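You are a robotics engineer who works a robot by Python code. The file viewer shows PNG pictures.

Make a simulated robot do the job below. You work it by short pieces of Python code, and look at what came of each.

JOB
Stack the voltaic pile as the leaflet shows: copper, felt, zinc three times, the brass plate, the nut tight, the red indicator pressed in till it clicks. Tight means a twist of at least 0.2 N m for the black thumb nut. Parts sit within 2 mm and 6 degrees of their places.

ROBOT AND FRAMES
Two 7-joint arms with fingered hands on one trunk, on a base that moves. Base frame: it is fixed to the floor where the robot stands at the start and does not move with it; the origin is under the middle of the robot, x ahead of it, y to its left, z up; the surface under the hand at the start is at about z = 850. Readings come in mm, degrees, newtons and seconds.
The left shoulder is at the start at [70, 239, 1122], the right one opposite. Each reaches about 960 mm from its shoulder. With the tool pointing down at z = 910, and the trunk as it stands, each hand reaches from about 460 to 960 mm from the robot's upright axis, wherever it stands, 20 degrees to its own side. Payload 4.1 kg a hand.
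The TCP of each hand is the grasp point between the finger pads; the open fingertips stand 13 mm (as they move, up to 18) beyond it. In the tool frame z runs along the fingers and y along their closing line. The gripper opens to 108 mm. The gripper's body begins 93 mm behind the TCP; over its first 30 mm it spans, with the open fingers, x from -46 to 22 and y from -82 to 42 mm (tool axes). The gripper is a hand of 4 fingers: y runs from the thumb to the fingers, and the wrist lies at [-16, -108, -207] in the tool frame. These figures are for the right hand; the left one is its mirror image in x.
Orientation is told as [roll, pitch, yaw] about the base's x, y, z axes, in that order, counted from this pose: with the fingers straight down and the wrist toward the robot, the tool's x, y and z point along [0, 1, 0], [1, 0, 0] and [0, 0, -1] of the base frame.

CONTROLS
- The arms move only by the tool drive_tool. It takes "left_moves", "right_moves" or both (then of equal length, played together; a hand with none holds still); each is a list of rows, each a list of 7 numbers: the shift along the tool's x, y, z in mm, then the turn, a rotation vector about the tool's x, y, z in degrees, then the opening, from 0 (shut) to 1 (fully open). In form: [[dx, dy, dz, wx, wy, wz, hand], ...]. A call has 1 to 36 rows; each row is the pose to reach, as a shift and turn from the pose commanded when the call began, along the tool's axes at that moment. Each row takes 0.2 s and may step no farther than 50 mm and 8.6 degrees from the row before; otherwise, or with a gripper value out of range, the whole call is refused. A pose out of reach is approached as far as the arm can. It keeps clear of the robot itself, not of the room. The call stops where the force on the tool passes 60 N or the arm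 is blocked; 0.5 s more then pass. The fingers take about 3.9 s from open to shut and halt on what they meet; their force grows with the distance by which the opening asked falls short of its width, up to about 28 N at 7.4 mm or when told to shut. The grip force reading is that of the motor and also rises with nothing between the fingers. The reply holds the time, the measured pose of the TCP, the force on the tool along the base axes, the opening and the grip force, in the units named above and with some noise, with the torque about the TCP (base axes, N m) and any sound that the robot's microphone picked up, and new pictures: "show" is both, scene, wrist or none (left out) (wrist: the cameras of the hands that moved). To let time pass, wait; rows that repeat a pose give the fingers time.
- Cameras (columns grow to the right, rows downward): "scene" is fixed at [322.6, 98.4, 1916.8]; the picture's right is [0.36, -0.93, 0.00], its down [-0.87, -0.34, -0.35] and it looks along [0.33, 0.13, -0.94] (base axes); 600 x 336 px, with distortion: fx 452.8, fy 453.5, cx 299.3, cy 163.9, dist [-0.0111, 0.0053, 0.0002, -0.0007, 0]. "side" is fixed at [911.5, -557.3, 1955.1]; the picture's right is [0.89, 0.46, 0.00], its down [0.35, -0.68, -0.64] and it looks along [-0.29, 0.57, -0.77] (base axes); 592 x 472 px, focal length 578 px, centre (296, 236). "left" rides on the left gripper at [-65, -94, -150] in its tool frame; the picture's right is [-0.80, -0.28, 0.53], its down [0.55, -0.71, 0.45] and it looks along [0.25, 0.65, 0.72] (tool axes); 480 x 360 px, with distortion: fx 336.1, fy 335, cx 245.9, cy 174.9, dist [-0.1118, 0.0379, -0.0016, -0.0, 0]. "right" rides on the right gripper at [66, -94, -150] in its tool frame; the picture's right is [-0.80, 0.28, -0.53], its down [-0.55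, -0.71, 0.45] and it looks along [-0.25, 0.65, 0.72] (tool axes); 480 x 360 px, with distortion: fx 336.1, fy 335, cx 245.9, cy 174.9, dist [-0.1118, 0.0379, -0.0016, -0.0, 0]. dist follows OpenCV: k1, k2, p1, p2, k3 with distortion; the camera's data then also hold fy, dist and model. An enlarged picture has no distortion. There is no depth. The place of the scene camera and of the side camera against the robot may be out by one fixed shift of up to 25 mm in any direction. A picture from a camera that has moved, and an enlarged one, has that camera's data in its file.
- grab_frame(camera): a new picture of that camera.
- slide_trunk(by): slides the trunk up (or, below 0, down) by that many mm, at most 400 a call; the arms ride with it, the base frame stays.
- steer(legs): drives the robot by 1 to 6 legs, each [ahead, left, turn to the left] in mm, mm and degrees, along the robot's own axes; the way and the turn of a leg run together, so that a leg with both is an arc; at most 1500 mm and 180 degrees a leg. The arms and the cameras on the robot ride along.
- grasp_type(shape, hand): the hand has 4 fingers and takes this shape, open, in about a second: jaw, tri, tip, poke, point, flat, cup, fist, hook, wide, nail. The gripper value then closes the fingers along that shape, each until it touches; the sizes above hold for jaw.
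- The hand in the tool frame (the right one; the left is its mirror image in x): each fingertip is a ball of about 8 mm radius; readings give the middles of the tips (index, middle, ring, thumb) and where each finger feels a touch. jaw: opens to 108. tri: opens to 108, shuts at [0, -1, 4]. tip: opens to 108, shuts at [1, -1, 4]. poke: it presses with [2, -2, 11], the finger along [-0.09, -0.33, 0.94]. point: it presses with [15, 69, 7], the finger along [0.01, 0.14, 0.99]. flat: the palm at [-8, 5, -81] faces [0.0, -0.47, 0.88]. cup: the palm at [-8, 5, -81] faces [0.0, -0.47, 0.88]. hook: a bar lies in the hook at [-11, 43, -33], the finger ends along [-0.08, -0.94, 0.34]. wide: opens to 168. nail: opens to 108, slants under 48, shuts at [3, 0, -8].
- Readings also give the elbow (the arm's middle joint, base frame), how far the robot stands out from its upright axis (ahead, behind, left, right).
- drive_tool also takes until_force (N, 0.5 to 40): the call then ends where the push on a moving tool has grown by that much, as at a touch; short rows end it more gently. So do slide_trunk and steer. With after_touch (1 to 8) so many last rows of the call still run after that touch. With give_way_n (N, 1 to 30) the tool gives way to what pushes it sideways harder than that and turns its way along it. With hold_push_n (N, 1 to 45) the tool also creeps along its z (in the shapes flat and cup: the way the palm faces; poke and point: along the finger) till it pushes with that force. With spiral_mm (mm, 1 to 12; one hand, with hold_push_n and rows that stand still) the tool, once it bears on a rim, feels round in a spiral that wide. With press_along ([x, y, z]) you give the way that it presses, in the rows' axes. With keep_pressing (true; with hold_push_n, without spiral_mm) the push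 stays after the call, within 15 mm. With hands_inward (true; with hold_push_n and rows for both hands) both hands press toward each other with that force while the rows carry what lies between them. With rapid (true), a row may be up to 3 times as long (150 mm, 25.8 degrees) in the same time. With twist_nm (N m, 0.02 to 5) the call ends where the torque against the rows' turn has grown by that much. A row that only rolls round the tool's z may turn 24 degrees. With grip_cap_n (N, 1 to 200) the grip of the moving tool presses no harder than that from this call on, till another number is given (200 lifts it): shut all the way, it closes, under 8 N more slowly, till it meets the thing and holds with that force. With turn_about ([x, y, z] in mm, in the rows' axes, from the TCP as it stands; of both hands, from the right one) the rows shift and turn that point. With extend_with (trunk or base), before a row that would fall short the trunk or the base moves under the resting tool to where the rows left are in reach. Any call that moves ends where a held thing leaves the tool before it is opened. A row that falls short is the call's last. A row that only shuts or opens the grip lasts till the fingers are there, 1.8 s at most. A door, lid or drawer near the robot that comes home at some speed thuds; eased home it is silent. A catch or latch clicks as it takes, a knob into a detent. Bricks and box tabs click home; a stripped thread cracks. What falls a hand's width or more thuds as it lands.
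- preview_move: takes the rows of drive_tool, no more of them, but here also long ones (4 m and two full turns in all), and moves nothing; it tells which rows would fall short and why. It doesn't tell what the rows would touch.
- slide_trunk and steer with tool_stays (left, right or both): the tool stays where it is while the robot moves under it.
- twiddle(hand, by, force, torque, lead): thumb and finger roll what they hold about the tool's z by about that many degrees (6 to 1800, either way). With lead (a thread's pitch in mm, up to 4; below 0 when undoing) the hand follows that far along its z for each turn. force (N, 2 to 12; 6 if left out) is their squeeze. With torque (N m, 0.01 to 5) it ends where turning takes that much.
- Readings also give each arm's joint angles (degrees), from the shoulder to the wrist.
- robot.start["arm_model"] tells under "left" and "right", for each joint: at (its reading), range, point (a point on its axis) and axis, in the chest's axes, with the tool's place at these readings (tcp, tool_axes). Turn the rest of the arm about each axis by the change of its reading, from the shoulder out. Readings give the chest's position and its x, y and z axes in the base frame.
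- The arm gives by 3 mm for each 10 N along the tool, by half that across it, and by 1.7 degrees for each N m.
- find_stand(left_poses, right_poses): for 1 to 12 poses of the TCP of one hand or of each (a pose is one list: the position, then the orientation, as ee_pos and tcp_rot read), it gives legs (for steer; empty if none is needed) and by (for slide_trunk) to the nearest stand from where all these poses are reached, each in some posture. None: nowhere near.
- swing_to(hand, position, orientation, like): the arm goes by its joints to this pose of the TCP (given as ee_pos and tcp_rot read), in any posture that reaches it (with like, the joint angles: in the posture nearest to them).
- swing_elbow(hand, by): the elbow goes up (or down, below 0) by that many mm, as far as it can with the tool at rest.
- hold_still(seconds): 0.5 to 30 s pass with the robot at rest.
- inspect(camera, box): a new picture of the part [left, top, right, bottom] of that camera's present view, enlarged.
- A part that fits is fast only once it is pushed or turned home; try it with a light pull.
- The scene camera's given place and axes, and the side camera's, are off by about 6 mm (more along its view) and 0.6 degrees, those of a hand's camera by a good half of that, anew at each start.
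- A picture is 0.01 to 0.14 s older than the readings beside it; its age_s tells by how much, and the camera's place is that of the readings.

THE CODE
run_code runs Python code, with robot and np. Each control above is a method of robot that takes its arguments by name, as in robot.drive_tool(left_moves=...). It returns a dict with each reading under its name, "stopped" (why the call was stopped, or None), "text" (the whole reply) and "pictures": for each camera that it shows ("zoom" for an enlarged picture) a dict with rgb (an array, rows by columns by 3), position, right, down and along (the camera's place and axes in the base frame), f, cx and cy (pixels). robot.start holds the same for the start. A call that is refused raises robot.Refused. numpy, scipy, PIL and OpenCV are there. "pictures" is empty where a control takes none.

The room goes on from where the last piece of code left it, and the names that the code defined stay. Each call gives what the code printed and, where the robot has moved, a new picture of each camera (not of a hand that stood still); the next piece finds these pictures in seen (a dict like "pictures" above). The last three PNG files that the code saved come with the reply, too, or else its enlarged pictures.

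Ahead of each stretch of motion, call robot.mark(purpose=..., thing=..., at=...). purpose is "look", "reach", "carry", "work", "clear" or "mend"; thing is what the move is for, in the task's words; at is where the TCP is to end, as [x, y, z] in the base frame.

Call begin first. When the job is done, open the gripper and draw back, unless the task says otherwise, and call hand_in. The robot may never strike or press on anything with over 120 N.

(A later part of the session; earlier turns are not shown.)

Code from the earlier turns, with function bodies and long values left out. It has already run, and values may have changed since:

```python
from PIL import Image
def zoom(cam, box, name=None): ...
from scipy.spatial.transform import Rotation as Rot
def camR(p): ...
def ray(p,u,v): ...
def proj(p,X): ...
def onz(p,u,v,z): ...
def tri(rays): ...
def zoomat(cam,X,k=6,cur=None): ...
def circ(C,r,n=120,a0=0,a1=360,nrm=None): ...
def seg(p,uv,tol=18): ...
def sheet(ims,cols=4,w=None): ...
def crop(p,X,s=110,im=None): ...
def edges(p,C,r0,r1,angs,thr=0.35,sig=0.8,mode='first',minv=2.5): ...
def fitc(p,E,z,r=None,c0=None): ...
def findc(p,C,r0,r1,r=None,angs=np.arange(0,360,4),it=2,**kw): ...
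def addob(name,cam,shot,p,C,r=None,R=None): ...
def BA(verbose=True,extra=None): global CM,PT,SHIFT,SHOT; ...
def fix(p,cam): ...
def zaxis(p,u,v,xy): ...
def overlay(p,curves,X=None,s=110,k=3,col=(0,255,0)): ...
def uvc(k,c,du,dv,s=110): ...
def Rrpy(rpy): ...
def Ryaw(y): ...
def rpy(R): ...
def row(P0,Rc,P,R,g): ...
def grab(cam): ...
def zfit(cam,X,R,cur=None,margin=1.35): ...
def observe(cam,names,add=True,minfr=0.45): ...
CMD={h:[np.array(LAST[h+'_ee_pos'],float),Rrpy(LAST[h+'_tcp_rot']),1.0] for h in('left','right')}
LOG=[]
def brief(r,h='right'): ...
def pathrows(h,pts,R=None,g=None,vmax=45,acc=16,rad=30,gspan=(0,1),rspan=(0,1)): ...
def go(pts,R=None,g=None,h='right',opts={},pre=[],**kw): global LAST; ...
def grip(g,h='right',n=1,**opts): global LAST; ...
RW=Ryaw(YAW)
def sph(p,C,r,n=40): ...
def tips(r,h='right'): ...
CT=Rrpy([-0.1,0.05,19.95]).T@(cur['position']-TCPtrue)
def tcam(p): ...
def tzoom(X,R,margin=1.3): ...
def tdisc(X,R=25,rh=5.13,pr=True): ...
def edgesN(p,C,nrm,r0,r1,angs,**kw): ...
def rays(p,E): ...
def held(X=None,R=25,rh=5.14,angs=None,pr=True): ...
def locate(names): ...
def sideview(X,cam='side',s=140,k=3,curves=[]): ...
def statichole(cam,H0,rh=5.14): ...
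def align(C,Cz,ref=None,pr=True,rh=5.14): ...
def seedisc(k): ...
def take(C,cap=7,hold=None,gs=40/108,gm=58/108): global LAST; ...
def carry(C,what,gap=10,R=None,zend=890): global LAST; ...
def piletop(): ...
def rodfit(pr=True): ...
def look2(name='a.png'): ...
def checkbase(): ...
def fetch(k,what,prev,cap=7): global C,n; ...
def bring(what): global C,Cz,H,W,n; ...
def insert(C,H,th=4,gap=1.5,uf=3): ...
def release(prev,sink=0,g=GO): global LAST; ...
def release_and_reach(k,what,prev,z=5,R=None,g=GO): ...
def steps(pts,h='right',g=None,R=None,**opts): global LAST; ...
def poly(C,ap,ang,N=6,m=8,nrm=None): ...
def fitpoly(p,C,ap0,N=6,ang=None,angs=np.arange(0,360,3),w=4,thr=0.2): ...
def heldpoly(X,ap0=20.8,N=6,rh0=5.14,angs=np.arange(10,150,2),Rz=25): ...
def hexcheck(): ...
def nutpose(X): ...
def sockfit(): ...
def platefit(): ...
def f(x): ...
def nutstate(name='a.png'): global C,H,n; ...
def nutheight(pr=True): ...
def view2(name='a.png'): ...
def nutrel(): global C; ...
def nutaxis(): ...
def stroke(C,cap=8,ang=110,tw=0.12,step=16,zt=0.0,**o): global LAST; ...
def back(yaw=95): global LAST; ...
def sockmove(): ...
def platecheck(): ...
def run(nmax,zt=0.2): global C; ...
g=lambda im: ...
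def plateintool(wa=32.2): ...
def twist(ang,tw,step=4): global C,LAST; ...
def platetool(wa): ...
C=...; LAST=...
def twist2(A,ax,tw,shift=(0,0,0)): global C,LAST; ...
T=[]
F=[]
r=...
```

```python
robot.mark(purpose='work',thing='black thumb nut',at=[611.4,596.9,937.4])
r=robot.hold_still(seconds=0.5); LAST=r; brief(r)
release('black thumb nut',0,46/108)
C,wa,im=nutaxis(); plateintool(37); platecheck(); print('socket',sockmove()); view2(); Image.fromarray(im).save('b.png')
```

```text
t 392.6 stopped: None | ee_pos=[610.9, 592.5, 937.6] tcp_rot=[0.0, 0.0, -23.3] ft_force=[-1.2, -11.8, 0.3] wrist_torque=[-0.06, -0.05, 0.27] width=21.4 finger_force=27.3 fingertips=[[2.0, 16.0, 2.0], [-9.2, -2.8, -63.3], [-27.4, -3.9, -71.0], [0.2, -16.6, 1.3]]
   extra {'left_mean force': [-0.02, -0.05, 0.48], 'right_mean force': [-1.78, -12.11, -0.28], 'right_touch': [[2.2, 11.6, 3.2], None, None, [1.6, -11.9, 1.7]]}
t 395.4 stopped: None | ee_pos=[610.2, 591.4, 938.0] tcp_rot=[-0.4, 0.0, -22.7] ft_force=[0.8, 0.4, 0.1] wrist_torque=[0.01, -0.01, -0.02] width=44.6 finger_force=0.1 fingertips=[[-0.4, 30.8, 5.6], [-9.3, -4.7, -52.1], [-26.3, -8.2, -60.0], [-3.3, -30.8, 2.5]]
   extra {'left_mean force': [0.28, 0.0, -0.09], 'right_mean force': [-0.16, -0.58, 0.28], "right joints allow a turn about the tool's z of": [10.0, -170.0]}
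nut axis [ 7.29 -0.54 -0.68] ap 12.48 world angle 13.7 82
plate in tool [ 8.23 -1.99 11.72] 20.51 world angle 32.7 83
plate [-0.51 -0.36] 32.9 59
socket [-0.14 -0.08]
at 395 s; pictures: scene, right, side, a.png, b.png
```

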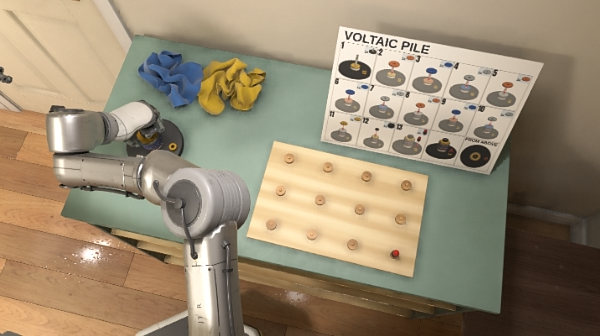

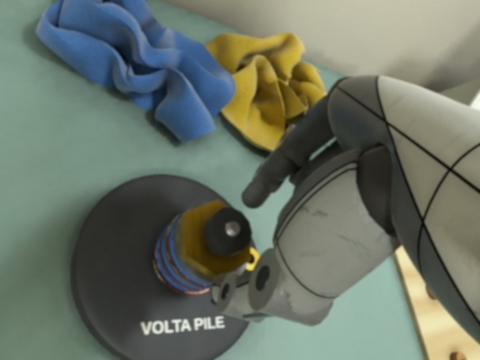

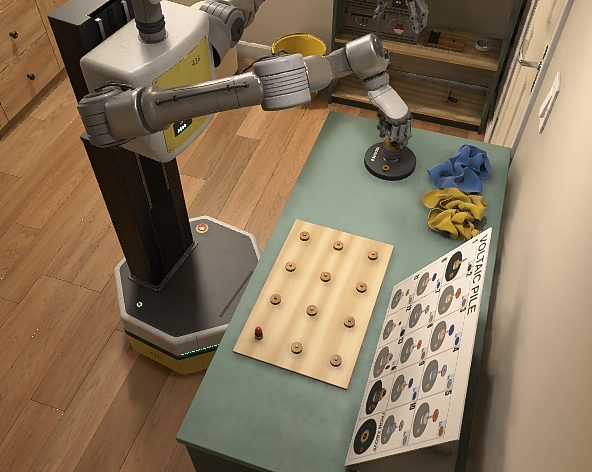

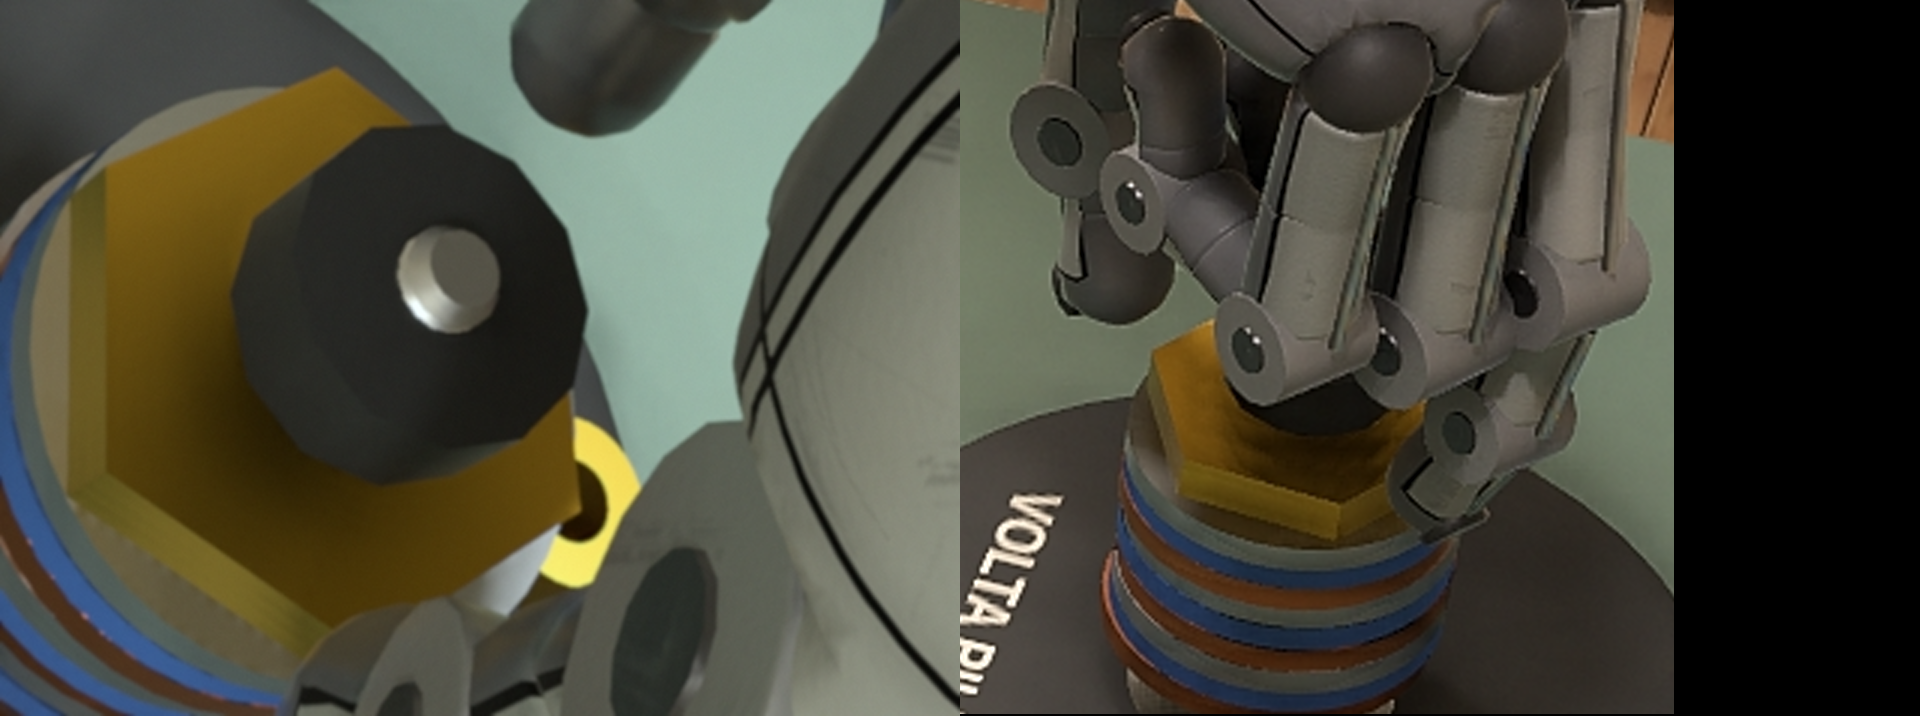

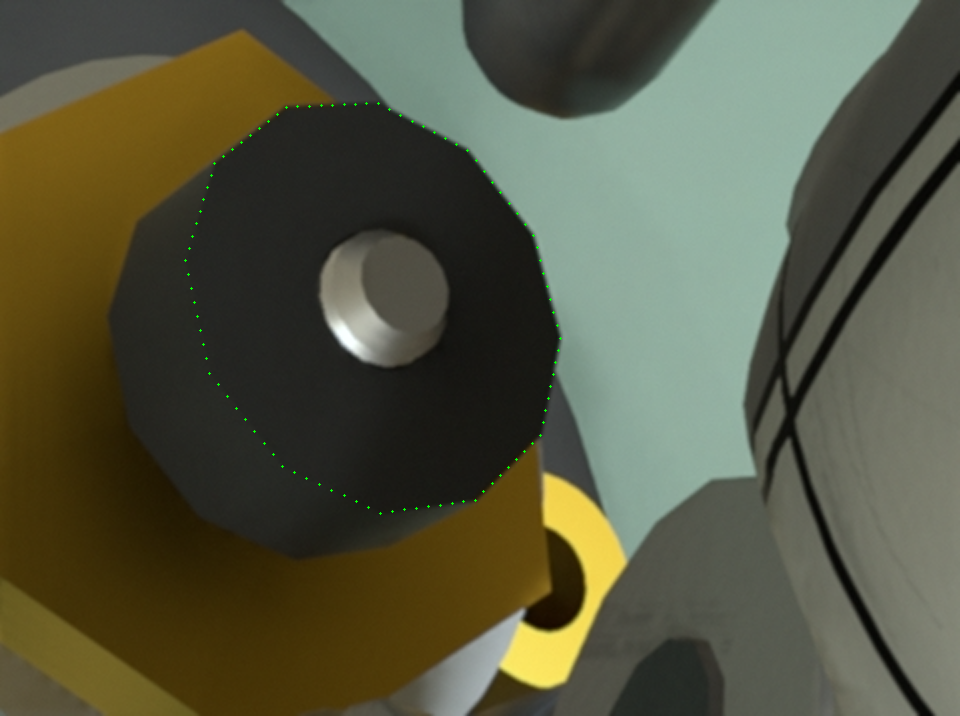

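```python
IND=np.array([565.6,-36.7,881.5])
ims=[]
for cam in('side','scene'):
    cur=[circ(IND,8,40),circ(IND-[0,0,12],8,40),circ(IND-[0,0,21.5],9,40),np.array([IND+[0,0,13.5]])]
    pa,im=sideview(IND,cam,s=90,k=4,curves=cur); ims.append(im)
Image.fromarray(sheet(ims,2)).save('a.png')
p=zoom('scene',[360,110,460,166]); Image.fromarray(overlay(p,[],k=2)).save('b.png')
```

```text
at 395 s; pictures: a.png, b.png
```

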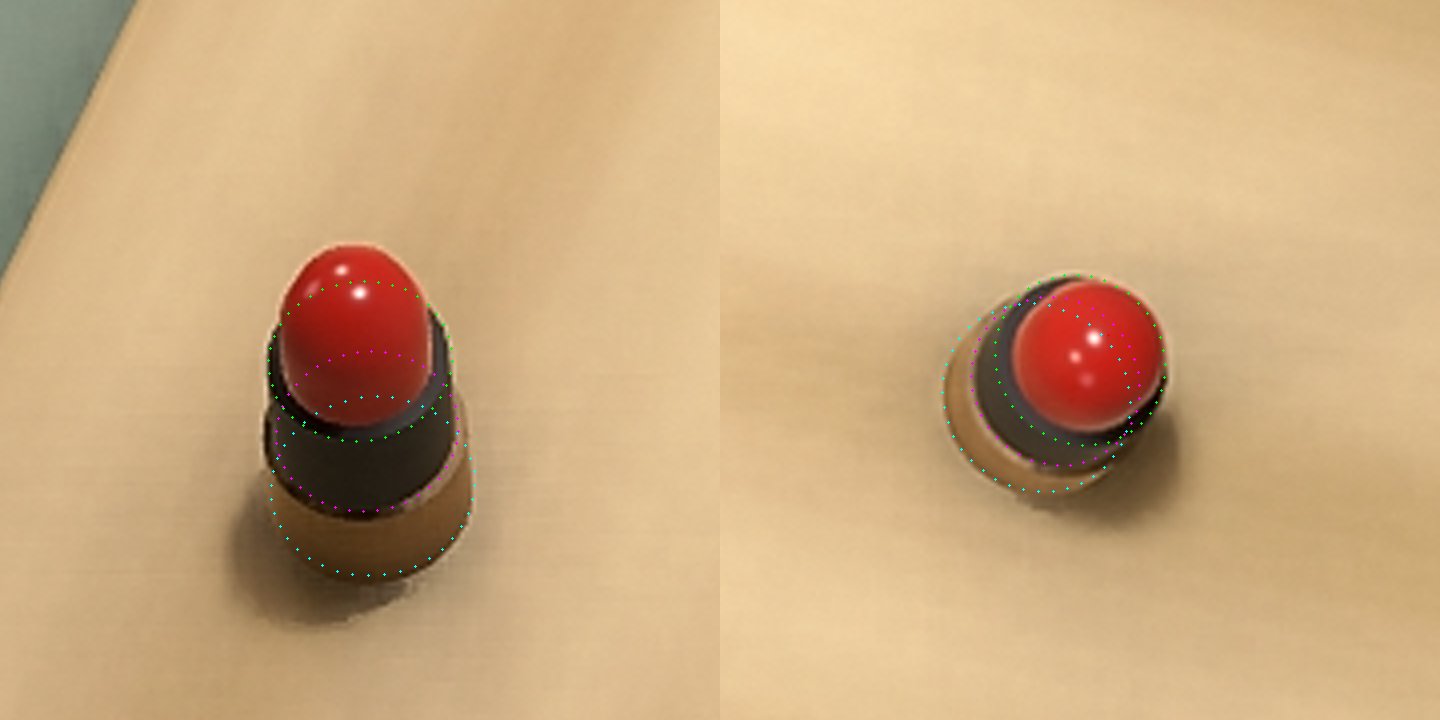

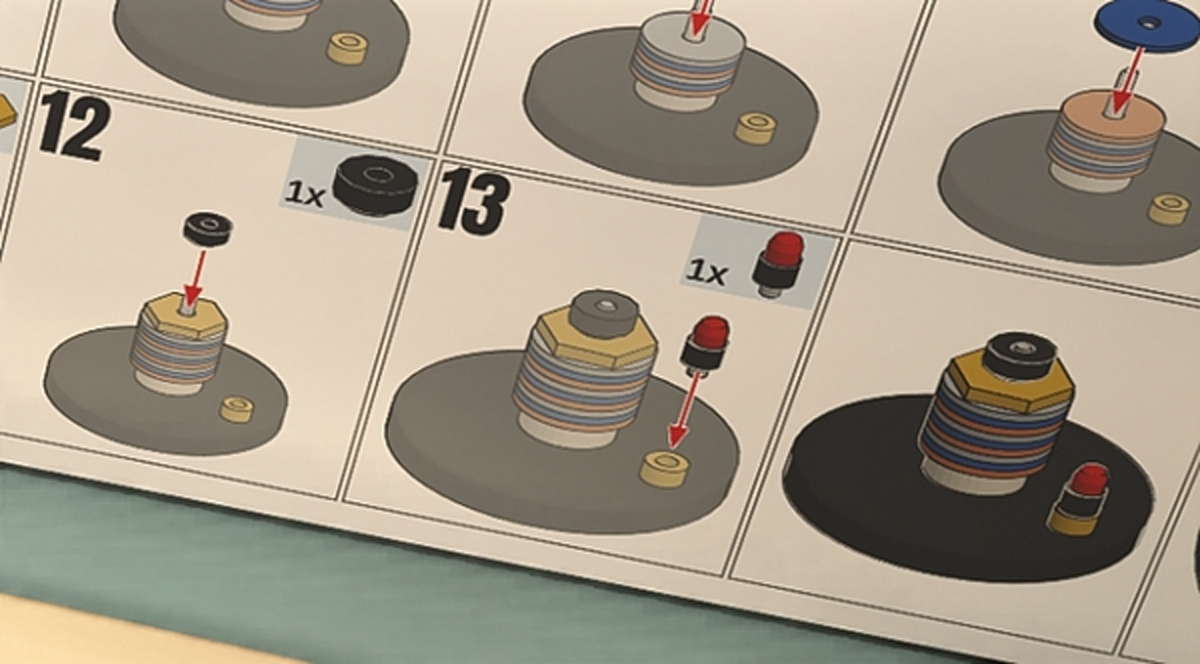

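```python
seenk=set()
for r in LOG:
    k=(r.get('right_shape'),round(r['right_width']/4))
    if k not in seenk:
        seenk.add(k); print(r['t'],r['right_shape'],r['right_width'],r['right_finger_force'],r['right_fingertips'],r.get('right_touch'))
print()
for r in LOG[::8]: print(r['t'],r['right_ee_pos'],r['right_tcp_rot'],r['right_joint angles'],r['right_elbow'])
print(LAST['right_joint angles'],LAST['right_elbow'])
for yw in (20,5):
    rows,end=pathrows('right',[[611,594,985],[564,-38,965],[564,-38,915]],Ryaw(yw),46/108,rad=[20,35],rspan=(0.03,0.5))
    print(len(rows),robot.preview_move(right_moves=rows)['text'])
```

```text
6.3 tri 67.0 0.1 [[9.4, 42.3, 4.0], [-9.9, 40.8, 3.8], [-27.4, -7.9, -59.3], [-4.0, -42.4, 3.4]] None
9.8 tri 42.8 11.5 [[10.3, 30.0, 3.7], [-9.8, 28.7, 4.3], [-27.5, -6.7, -68.3], [-2.1, -28.8, 2.9]] [[8.1, 25.3, 3.8], [-8.2, 24.2, 3.7], None, [-0.6, -23.0, 4.0]]
11.4 tri 39.3 0.1 [[10.0, 26.7, 4.2], [-9.7, 27.5, 4.6], [-26.7, -7.9, -60.1], [-1.3, -27.0, 3.6]] None
13.4 tri 63.5 0.1 [[10.6, 39.9, 4.3], [-10.2, 39.8, 3.7], [-26.7, -7.9, -60.1], [-4.2, -40.1, 3.1]] None
110.8 nail 56.6 0.1 [[0.6, 33.0, -3.0], [-10.2, -4.4, -51.4], [-27.6, -7.8, -60.9], [-1.6, -33.9, -4.4]] None
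116.2 nail 0.2 5.5 [[4.3, 4.3, -7.2], [-8.7, -4.0, -53.9], [-26.4, -7.6, -62.1], [2.2, -7.8, -9.3]] None
118.9 nail 48.9 0.1 [[0.5, 32.6, -7.0], [-8.9, -3.6, -51.2], [-27.5, -8.3, -59.7], [-1.5, -32.2, -8.2]] [[3.7, 30.8, 2.0], None, None, [3.3, -28.7, 0.9]]
120.2 nail 39.6 4.4 [[0.9, 27.1, -7.8], [-8.7, -3.0, -57.7], [-26.4, -8.2, -65.9], [-0.9, -29.0, -9.8]] [[-2.1, 23.2, -1.3], None, None, [-2.8, -23.5, -1.7]]
137.5 nail 53.8 0.1 [[0.2, 35.6, -4.1], [-8.7, -3.8, -53.3], [-26.7, -6.3, -61.1], [-2.2, -34.5, -5.8]] None
141.8 nail 98.9 0.0 [[-0.1, 55.6, 3.8], [-9.5, -3.7, -50.9], [-27.5, -7.2, -59.4], [-6.7, -56.2, 3.0]] None
178.9 tri 58.3 0.1 [[9.6, 37.1, 4.1], [-8.6, 37.5, 4.1], [-26.7, -7.8, -59.8], [-4.7, -37.1, 3.4]] None
181.3 tri 37.0 8.9 [[10.8, 25.9, 4.0], [-10.2, 24.7, 3.1], [-27.2, -6.6, -68.0], [-1.8, -26.7, 3.1]] [[7.4, 21.4, 4.2], [-6.3, 18.9, 3.2], None, [1.5, -21.6, 2.9]]
194.9 tri 98.0 0.0 [[9.7, 55.5, 4.2], [-9.1, 56.0, 3.4], [-26.6, -8.9, -60.0], [-6.6, -56.0, 3.0]] None
198.3 tip 39.5 0.0 [[-0.5, 25.7, 4.1], [-10.3, -3.9, -50.8], [-26.4, -8.4, -58.4], [-1.8, -28.0, 3.2]] None
202.0 tip 18.8 9.8 [[-0.5, 17.3, 4.1], [-9.5, -4.2, -58.0], [-27.4, -7.5, -66.1], [-1.0, -17.5, 2.4]] [[-0.1, 13.8, 5.3], None, None, [0.5, -12.4, 4.4]]
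208.2 tip 18.0 10.3 [[0.1, 17.8, 4.8], [-8.5, -2.7, -63.4], [-27.7, -4.3, -71.4], [-0.5, -17.2, 2.9]] [[0.6, 13.5, 4.3], None, None, [0.1, -12.5, 3.1]]
395.4 tip 44.6 0.1 [[-0.4, 30.8, 5.6], [-9.3, -4.7, -52.1], [-26.3, -8.2, -60.0], [-3.3, -30.8, 2.5]] None

6.3 [531.6, 250.5, 908.5] [-0.2, 0.1, 19.9] [50.0, 51.4, -52.2, 143.7, 41.6, -93.1, 68.1] [370.8, -117.5, 998.3]
23.3 [613.4, 598.4, 950.8] [0.1, 0.0, 20.1] [82.9, 7.0, -66.0, 93.3, 44.2, -90.2, 76.4] [481.5, 210.1, 1076.7]
44.5 [611.5, 598.5, 890.7] [0.1, -0.1, 20.1] [77.2, 5.7, -70.1, 92.0, 38.4, -86.7, 77.0] [475.0, 207.4, 1040.2]
69.5 [610.9, 597.6, 950.7] [0.1, 0.1, 20.2] [81.5, 6.3, -65.0, 93.4, 42.7, -91.2, 75.5] [481.1, 213.8, 1070.7]
93.9 [707.5, 174.9, 877.6] [0.1, 0.1, 20.2] [54.3, 54.3, -52.9, 111.3, 50.1, -68.9, 45.7] [375.5, -120.8, 1026.8]
116.2 [536.7, 339.5, 854.7] [0.1, 0.0, 20.2] [57.9, 40.8, -69.9, 135.3, 31.8, -90.4, 78.5] [420.1, -48.5, 993.7]
132.7 [611.2, 608.0, 949.6] [0.0, 0.0, 20.1] [84.7, 6.7, -68.2, 92.4, 45.6, -88.4, 78.2] [480.8, 216.3, 1094.1]
155.2 [610.2, 599.4, 918.0] [0.0, -0.1, 20.1] [81.4, 7.0, -70.1, 93.2, 42.5, -87.1, 78.6] [481.2, 207.3, 1065.4]
178.9 [539.6, 153.7, 880.9] [0.3, 0.0, 37.1] [41.2, 72.9, -47.7, 139.9, 55.1, -62.0, 40.4] [270.7, -210.5, 1060.1]
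202.0 [587.0, -15.7, 871.5] [0.1, 0.0, -39.9] [40.2, 74.1, -49.5, 131.0, 39.9, -95.4, 101.5] [266.8, -216.9, 1061.2]
[113.6, 3.1, -96.1, 84.1, 80.2, -84.8, 126.8] [450.6, 293.4, 1247.5]
19 every row is in reach
right fingertips at the last pose, as now bent (base frame): [[589.0, -27.0, 908.0], [559.0, -48.0, 965.0], [561.0, -66.0, 973.0], [532.0, -51.0, 910.0]]
19 every row is in reach
right fingertips at the last pose, as now bent (base frame): [[591.0, -35.0, 908.0], [557.0, -47.0, 965.0], [554.0, -65.0, 973.0], [529.0, -43.0, 910.0]]
at 395 s; pictures: scene, side
```

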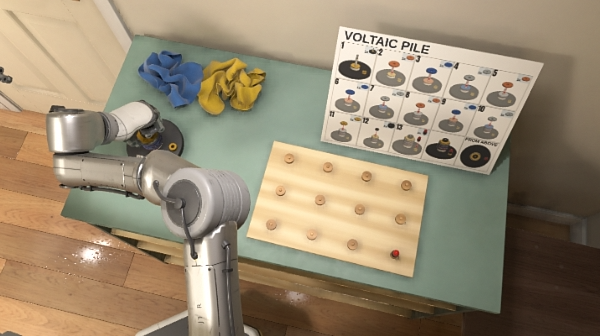

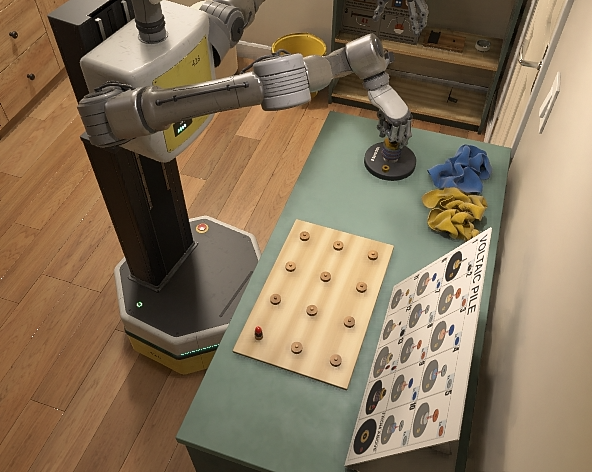

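```python
import re,json
def prevtips(d):
    t=robot.preview_move(right_moves=[[*map(float,d),0,0,0,CMD['right'][2]]])['text']
    m=re.search(r'\(base frame\): (\[\[.*\]\])',t); return np.array(json.loads(m.group(1))),t
rng=np.random.default_rng(1); D=[];Y=[]
for i in range(24):
    d=np.array([rng.uniform(-600,-20),rng.uniform(0,250),rng.uniform(-200,0)]) if i else np.zeros(3)
    try:
        tp,t=prevtips(d)
    except Exception as e:
        print('x',d); continue
    if t.startswith('every'): D.append(d);Y.append(tp)
    else: print(d,t[:200])
D=np.array(D);Y=np.array(Y);M=Y.mean(1)
Rf,rs=Rot.align_vectors(M-M.mean(0),D-D.mean(0)); Rf=Rf.as_matrix()
ft=np.array(LAST['right_fingertips']).mean(0)
Pf=(M-D@Rf.T).mean(0)-Rf@ft
print(len(D),rs,Pf,rpy(Rf),CMD['right'][0],rpy(CMD['right'][1]))
```

```text
[-482.     65.58  -49.93] right hand would fall short: row 1 (row 1: joint 4 at its end (1 is at the shoulder); short by 154.0 mm and 0.0 degrees; another posture of the arm reaches the last pose; with extend_with the robot lo
[-439.4    40.16   -6.01] right hand would fall short: row 1 (row 1: joint 4 at its end (1 is at the shoulder); short by 121.0 mm and 0.0 degrees; another posture of the arm reaches the last pose; with extend_with the robot lo
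[-577.04  132.15 -108.13] right hand would fall short: row 1 (row 1: joint 3, 4 at its end (1 is at the shoulder); short by 193.0 mm and 0.0 degrees; another posture of the arm reaches the last pose; with extend_with the robot
[-563.84  160.33  -29.47] right hand would fall short: row 1 (row 1: joint 3, 4 at its end (1 is at the shoulder); short by 123.0 mm and 0.0 degrees; another posture of the arm reaches the last pose; with extend_with the robot
[-489.03   20.39  -28.95] right hand would fall short: row 1 (row 1: joint 4 at its end (1 is at the shoulder); short by 182.0 mm and 0.0 degrees; another posture of the arm reaches the last pose; with extend_with the robot lo
[-441.05    1.77  -70.86] right hand would fall short: row 1 (row 1: joint 4 at its end (1 is at the shoulder); short by 141.0 mm and 0.0 degrees; another posture of the arm reaches the last pose; with extend_with the robot lo
18 1.071833585054256 [611.83 596.75 938.15] [  0.28  -0.07 -23.78] [611.45 596.86 937.35] [  0.    0.  -23.4]
at 395 s; pictures: scene, side
```

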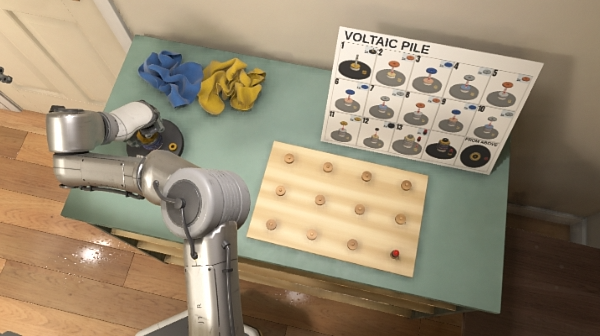

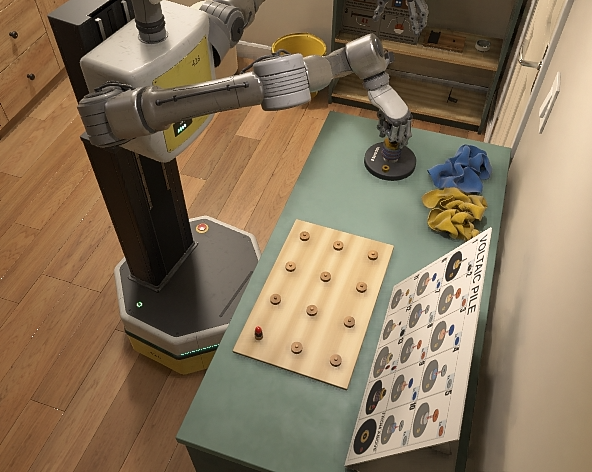

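```python
CMD['right']=[np.array([611.7,596.8,937.8]),Rf,CMD['right'][2]]
pts=[[611.7,596,982],[563.5,-38,955],[563.5,-38,891]]
rows,end=pathrows('right',pts,RW,40/108,rad=[18,30],rspan=(0.01,0.5))
print(robot.preview_move(right_moves=rows)['text'])
robot.mark(purpose='reach',thing='red indicator',at=[563.5,-38,879.5])
r=go(pts,R=RW,g=40/108,rad=[18,30],rspan=(0.01,0.5))
print(r['right_joint angles'],r['right_elbow'])
X=Rrpy(r['right_tcp_rot']).T@(IND-np.array(r['right_ee_pos'])-[2,0,1]); print(X)
p,raw=tzoom(X+[0,0,3],20); pa,im2=sideview(IND,s=119)
Image.fromarray(sheet([overlay(p,[circ(X,8,40),circ(X+[0,0,12],8,40)],k=2),im2],2)).save('a.png')
nutheight(); hexcheck(); checkbase()
```

```text
every row is in reach
right fingertips at the last pose, as now bent (base frame): [[592.0, -27.0, 886.0], [563.0, -48.0, 943.0], [565.0, -66.0, 951.0], [535.0, -51.0, 888.0]]
t 400.2 stopped: None | ee_pos=[562.6, -37.9, 890.7] tcp_rot=[0.0, 0.1, 20.1] ft_force=[-0.3, 0.0, -0.5] wrist_torque=[0.01, 0.02, 0.01] width=40.3 finger_force=0.3 fingertips=[[0.5, 29.0, 4.8], [-9.2, -4.4, -50.7], [-26.3, -8.2, -60.0], [-1.7, -29.2, 3.4]]
   extra {"right joints allow a turn about the tool's z of": [130.0, 0.0]}
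[92.6, 99.8, -116.8, 129.2, 56.8, -27.5, 46.5] [187.7, -232.4, 1242.9]
[ 0.78  1.37 10.2 ]
nut top over rod top -1.78 miss 0.2 angle 14.0 ap 12.58 89
scene plate [-0.82  0.14  0.  ] 20.8 angle 32.5 82
side plate [-0.34 -0.37  0.  ] 20.77 angle 33.0 73
side socket moved [-0.14 -0.07] 90
scene socket moved [-0.18 -0.05] 90
pile top [-0.47 -1.29 36.  ] 41
at 400 s; pictures: scene, right, side, a.png
```

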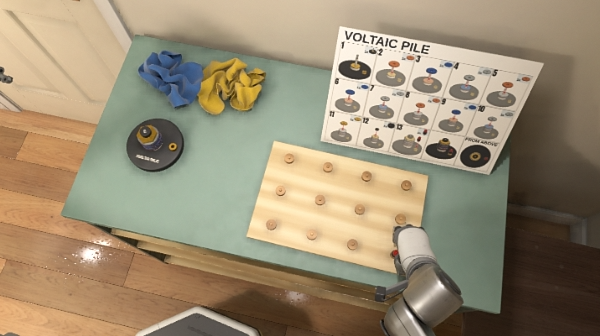

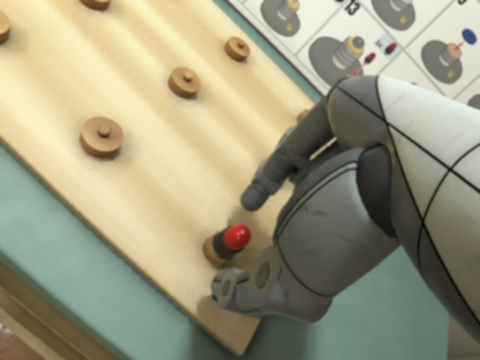

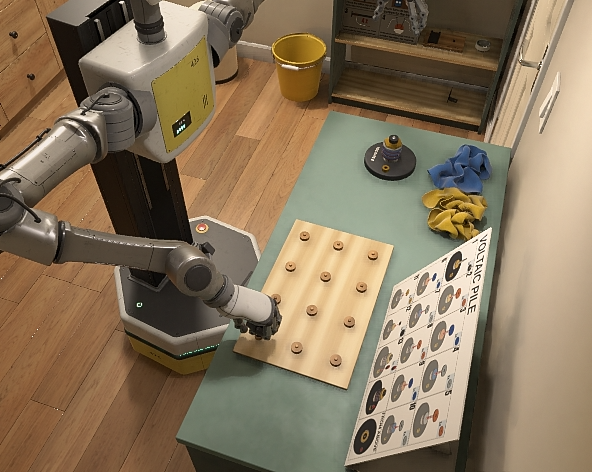

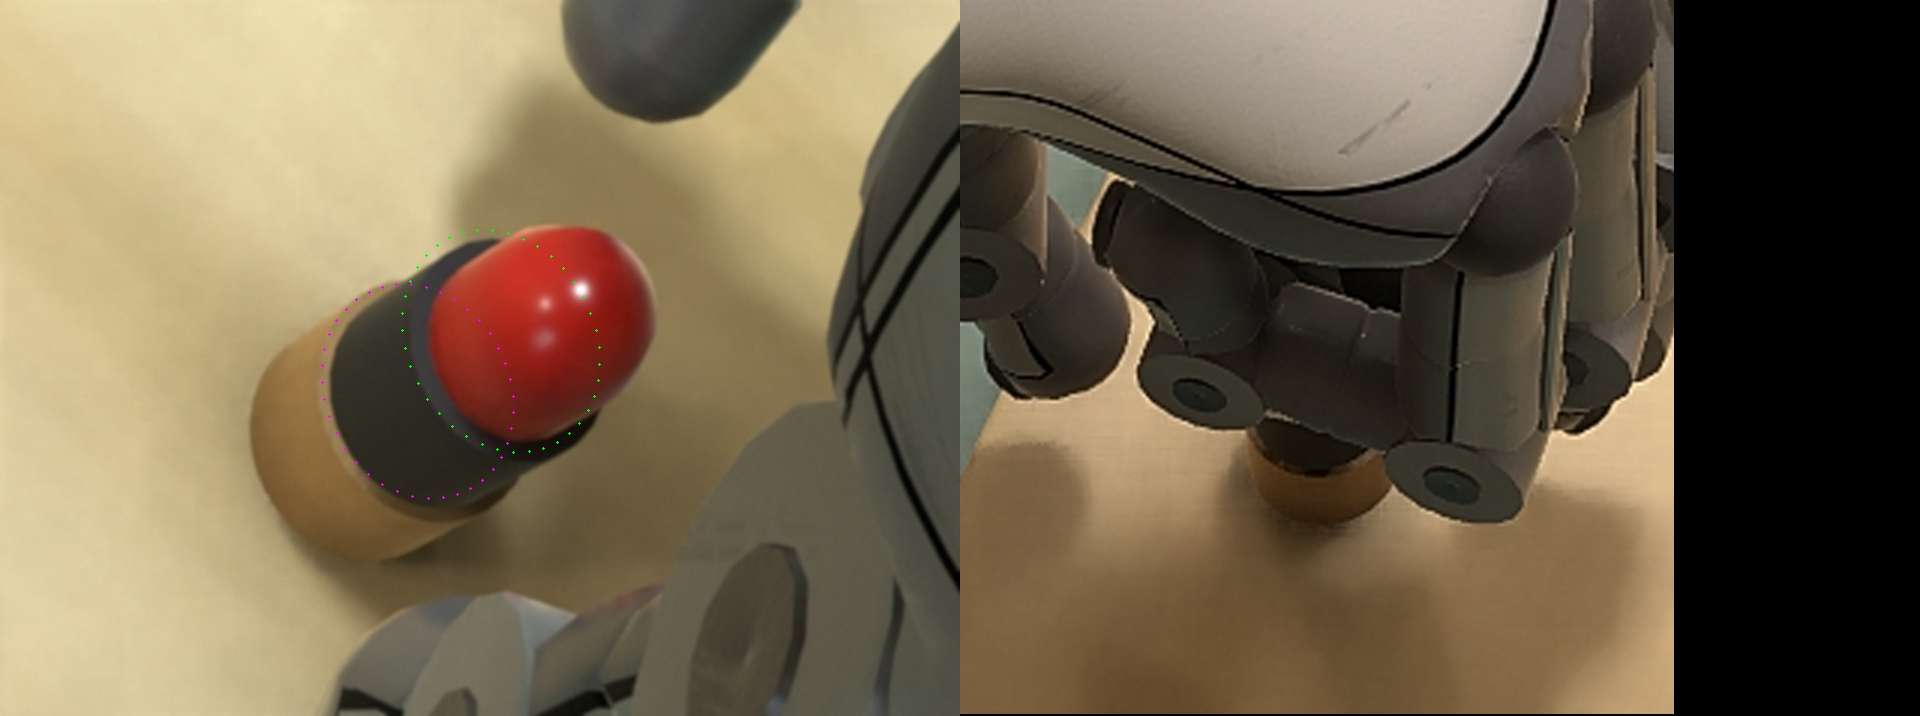

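```python
print([ (j['range']) for j in robot.start['arm_model']['right']['joints']] if 'joints' in robot.start['arm_model']['right'] else robot.start['arm_model']['right'])
camang=np.degrees(np.arctan2(CT[1],CT[0])); print(camang,CT)
Xb=X+[-0.6,-0.3,12]
Cb,rb,E,fr=findc(p,Xb,6.5,9.0,angs=np.arange(camang-85,camang+85,3),thr=0.3,it=3); print('bottom',Cb,rb,len(E))
Cb8,_,E,fr=findc(p,Xb,6.5,9.0,r=8,angs=np.arange(camang-85,camang+85,3),thr=0.3,it=3); print('bottom r8',Cb8,len(E))
Ct=Cb8-[0,0,12]
Image.fromarray(overlay(p,[circ(Cb8,8,60),circ(Ct,8,60),circ(Ct,6.5,60),circ(Ct-[0,0,7],6.5,60),circ(Cb8+[0,0,9.5],9,60)],Ct+[0,0,4],130,4)).save('a.png')
```

```text
{'at': [105.08, 51.23, -59.28, 129.41, 85.38, -101.35, 99.77], 'range': [[-66.0, 170.0], [-23.0, 147.0], [-147.0, 147.0], [2.0, 144.0], [-164.0, 164.0], [-115.0, 115.0], [-172.0, 172.0]], 'point': [[66.6, -167.4, 0.2], [87.5, -233.0, 26.4], [179.3, -287.2, 69.2], [403.8, -386.4, 181.3], [403.3, -278.5, 204.2], [397.9, -50.7, 256.4], [431.2, -50.6, 212.6]], 'axis': [[-0.0009, -0.9558, 0.294], [0.263, -0.2839, -0.9221], [0.799, -0.4717, 0.3731], [-0.5023, -0.1824, 0.8452], [-0.2518, 0.966, 0.0588], [0.784, 0.168, 0.5975], [0.6058, 0.0025, -0.7956]], 'slides': [False, False, False, False, False, False, False], 'tcp': [507.1, -33.9, 50.0], 'tool_axes': [[-0.0002, 1.0, 0.003], [1.0, 0.0001, 0.005], [0.005, 0.003, -1.0]]}
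-56.24280490092474 [  63.89  -95.59 -148.78]
bottom [-0.06  1.05 22.2 ] 8.027804591313245 54
bottom r8 [-0.04  1.02 22.2 ] 54
at 400 s; pictures: a.png
```

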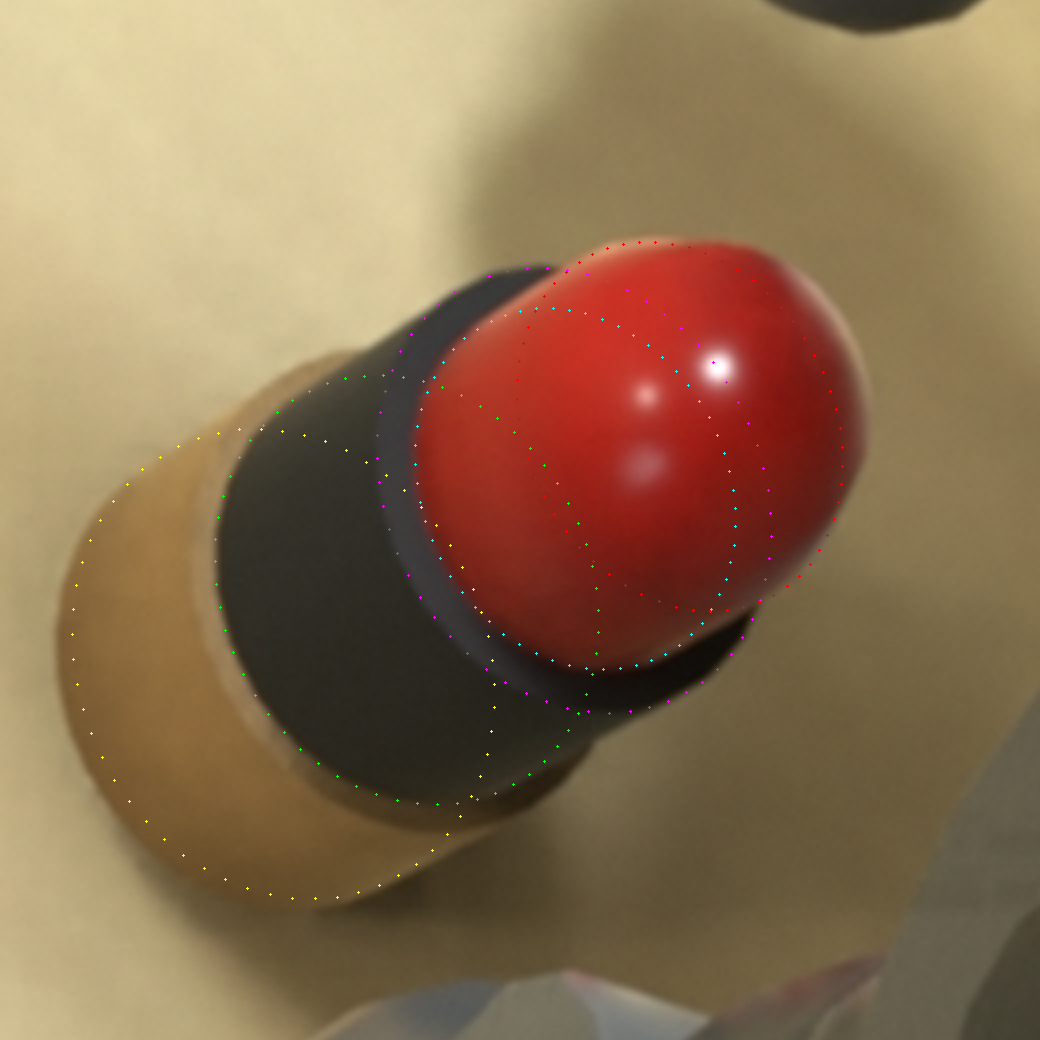

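```python
P0,Rc,g0=CMD['right']; e=np.array(LAST['right_ee_pos'])-P0
T=P0+0.4*e+Rc@(Cb8-np.array([0.0,0.5,10.7])); print(T)
rows=[row(P0,Rc,T+[0,0,4.5],Rc,34/108),row(P0,Rc,T,Rc,28/108),row(P0,Rc,T,Rc,0),row(P0,Rc,T,Rc,0)]
print(robot.preview_move(right_moves=rows)['text'][:100])
r=robot.drive_tool(right_moves=rows,grip_cap_n=12); LAST=r; LOG.append(r); brief(r); CMD['right']=[T,Rc,0.]
p,raw=tzoom(np.array([0,0,5.]),20)
Cb=np.array([0,0.5,10.7])
Image.fromarray(overlay(p,[circ(Cb,8,60),circ(Cb-[0,0,12],8,60),circ(Cb-[0,0,12],6.5,60),circ(Cb-[0,0,19],6.5,60),circ(Cb+[0,0,10],9,60)],k=3)).save('a.png')
```

```text
[563.64 -37.82 879.38]
every row is in reach
right fingertips at the last pose, as now bent (base frame): [[590.0, -28.0, 8
t 402.6 stopped: None | ee_pos=[563.1, -37.9, 879.4] tcp_rot=[0.0, 0.1, 20.1] ft_force=[0.0, 0.0, -0.3] wrist_torque=[-0.03, 0.01, 0.01] width=10.0 finger_force=12.3 fingertips=[[2.3, 12.0, 4.6], [-9.1, -3.4, -57.5], [-27.3, -6.7, -67.0], [0.3, -14.0, 3.9]]
   extra {'left_mean force': [-0.12, -0.1, -0.33], 'right_mean force': [-0.23, 0.08, -0.11], 'right_touch': [[2.0, 6.7, 4.0], None, None, [0.2, -8.0, 2.9]], "right joints allow a turn about the tool's z of": [130.0, 0.0]}
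at 403 s; pictures: scene, right, side, a.png
```

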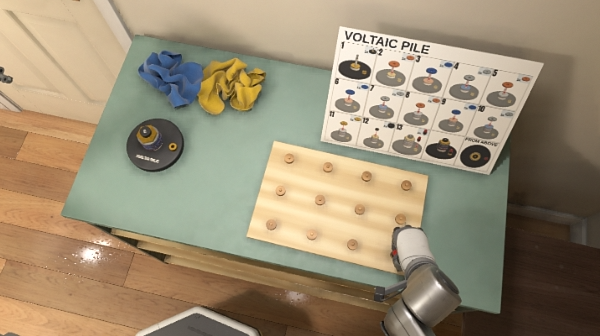

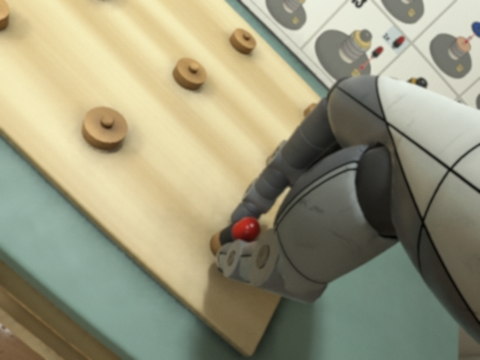

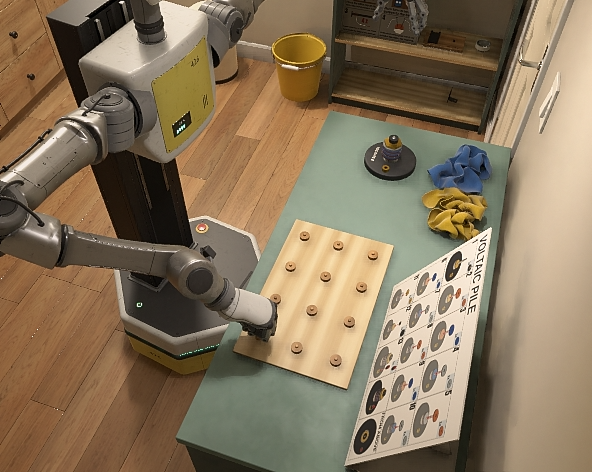

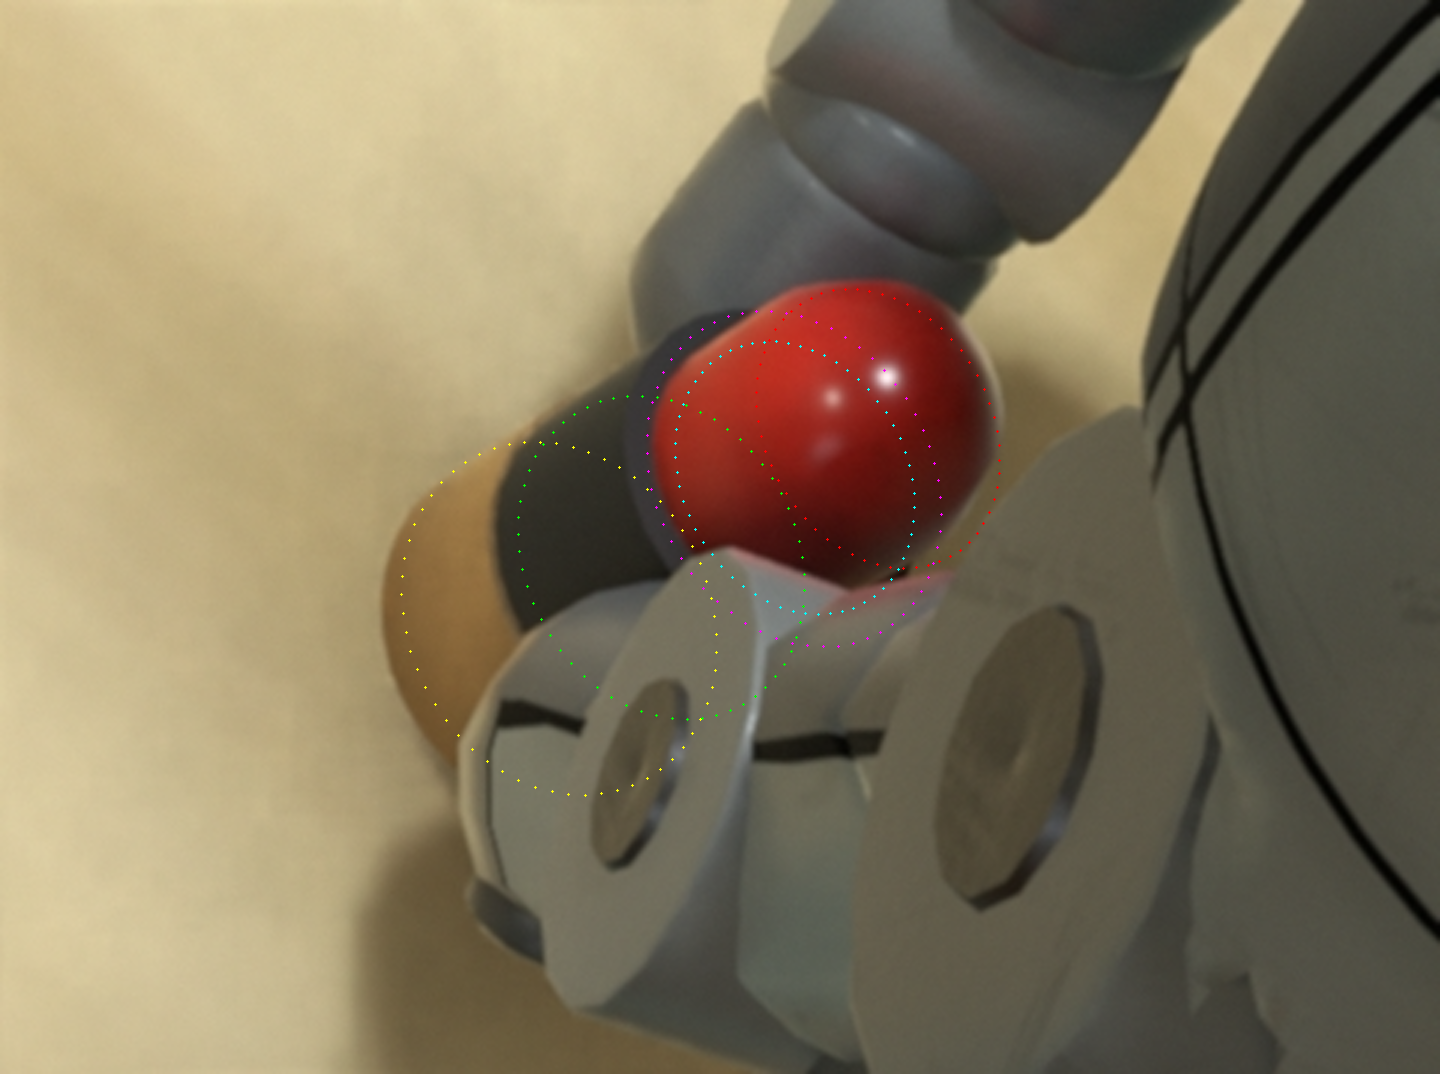

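```python
P0,Rc,g0=CMD['right']
pre=[row(P0,Rc,P0+[0,0,z],Rc,0) for z in (3,8,15)]
hold=np.array([1.3,0.6,0])
TS=PT['sock']+[-1.5,-2.2,0]-Rc@hold; TS[2]=904.5; print(TS)
CMD['right']=[P0+[0,0,15],Rc,0.]
rows,end=pathrows('right',[[P0[0],P0[1],940],[TS[0],TS[1]-3,940],TS],None,None,vmax=42,acc=12,rad=[25,22])
CMD['right']=[P0,Rc,0.]
off=Rc.T@np.array([0,0,15.]); rows=[[*(np.array(w[:3])+off).tolist(),*w[3:]] for w in rows]
t=robot.preview_move(right_moves=pre+rows)['text']; print(len(pre+rows),t)
assert t.startswith('every')
robot.mark(purpose='carry',thing='red indicator',at=[float(TS[0]),float(TS[1]),893.])
r=robot.drive_tool(right_moves=pre+rows); LAST=r; LOG.append(r); brief(r); CMD['right']=end
print(r['right_joint angles'],r['right_elbow'])
p,raw=tzoom(np.array([0,0,14.]),20); pa,im2=sideview(PT['sock']+[0,0,12],s=90,k=4)
Image.fromarray(sheet([overlay(p,[],k=2),im2],2)).save('a.png')
```

```text
[619.2  543.77 904.5 ]
22 every row is in reach
right fingertips at the last pose, as now bent (base frame): [[630.0, 550.0, 901.0], [618.0, 534.0, 964.0], [622.0, 516.0, 972.0], [606.0, 539.0, 902.0]]
t 408.3 stopped: None | ee_pos=[618.3, 544.3, 904.3] tcp_rot=[-0.1, 0.2, 20.1] ft_force=[-1.1, 0.5, 0.4] wrist_torque=[-0.01, 0.0, -0.02] width=11.3 finger_force=12.3 fingertips=[[2.0, 11.9, 4.9], [-8.9, -2.7, -63.7], [-26.9, -4.0, -71.2], [0.3, -14.0, 3.9]]
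   extra {'right_touch': [[1.6, 7.3, 3.8], None, None, [0.4, -7.7, 3.0]], "right joints allow a turn about the tool's z of": [80.0, -50.0]}
[104.4, 20.3, -99.8, 103.1, 56.9, -60.3, 99.6] [485.2, 166.4, 1229.8]
at 408 s; pictures: scene, right, side, a.png
```

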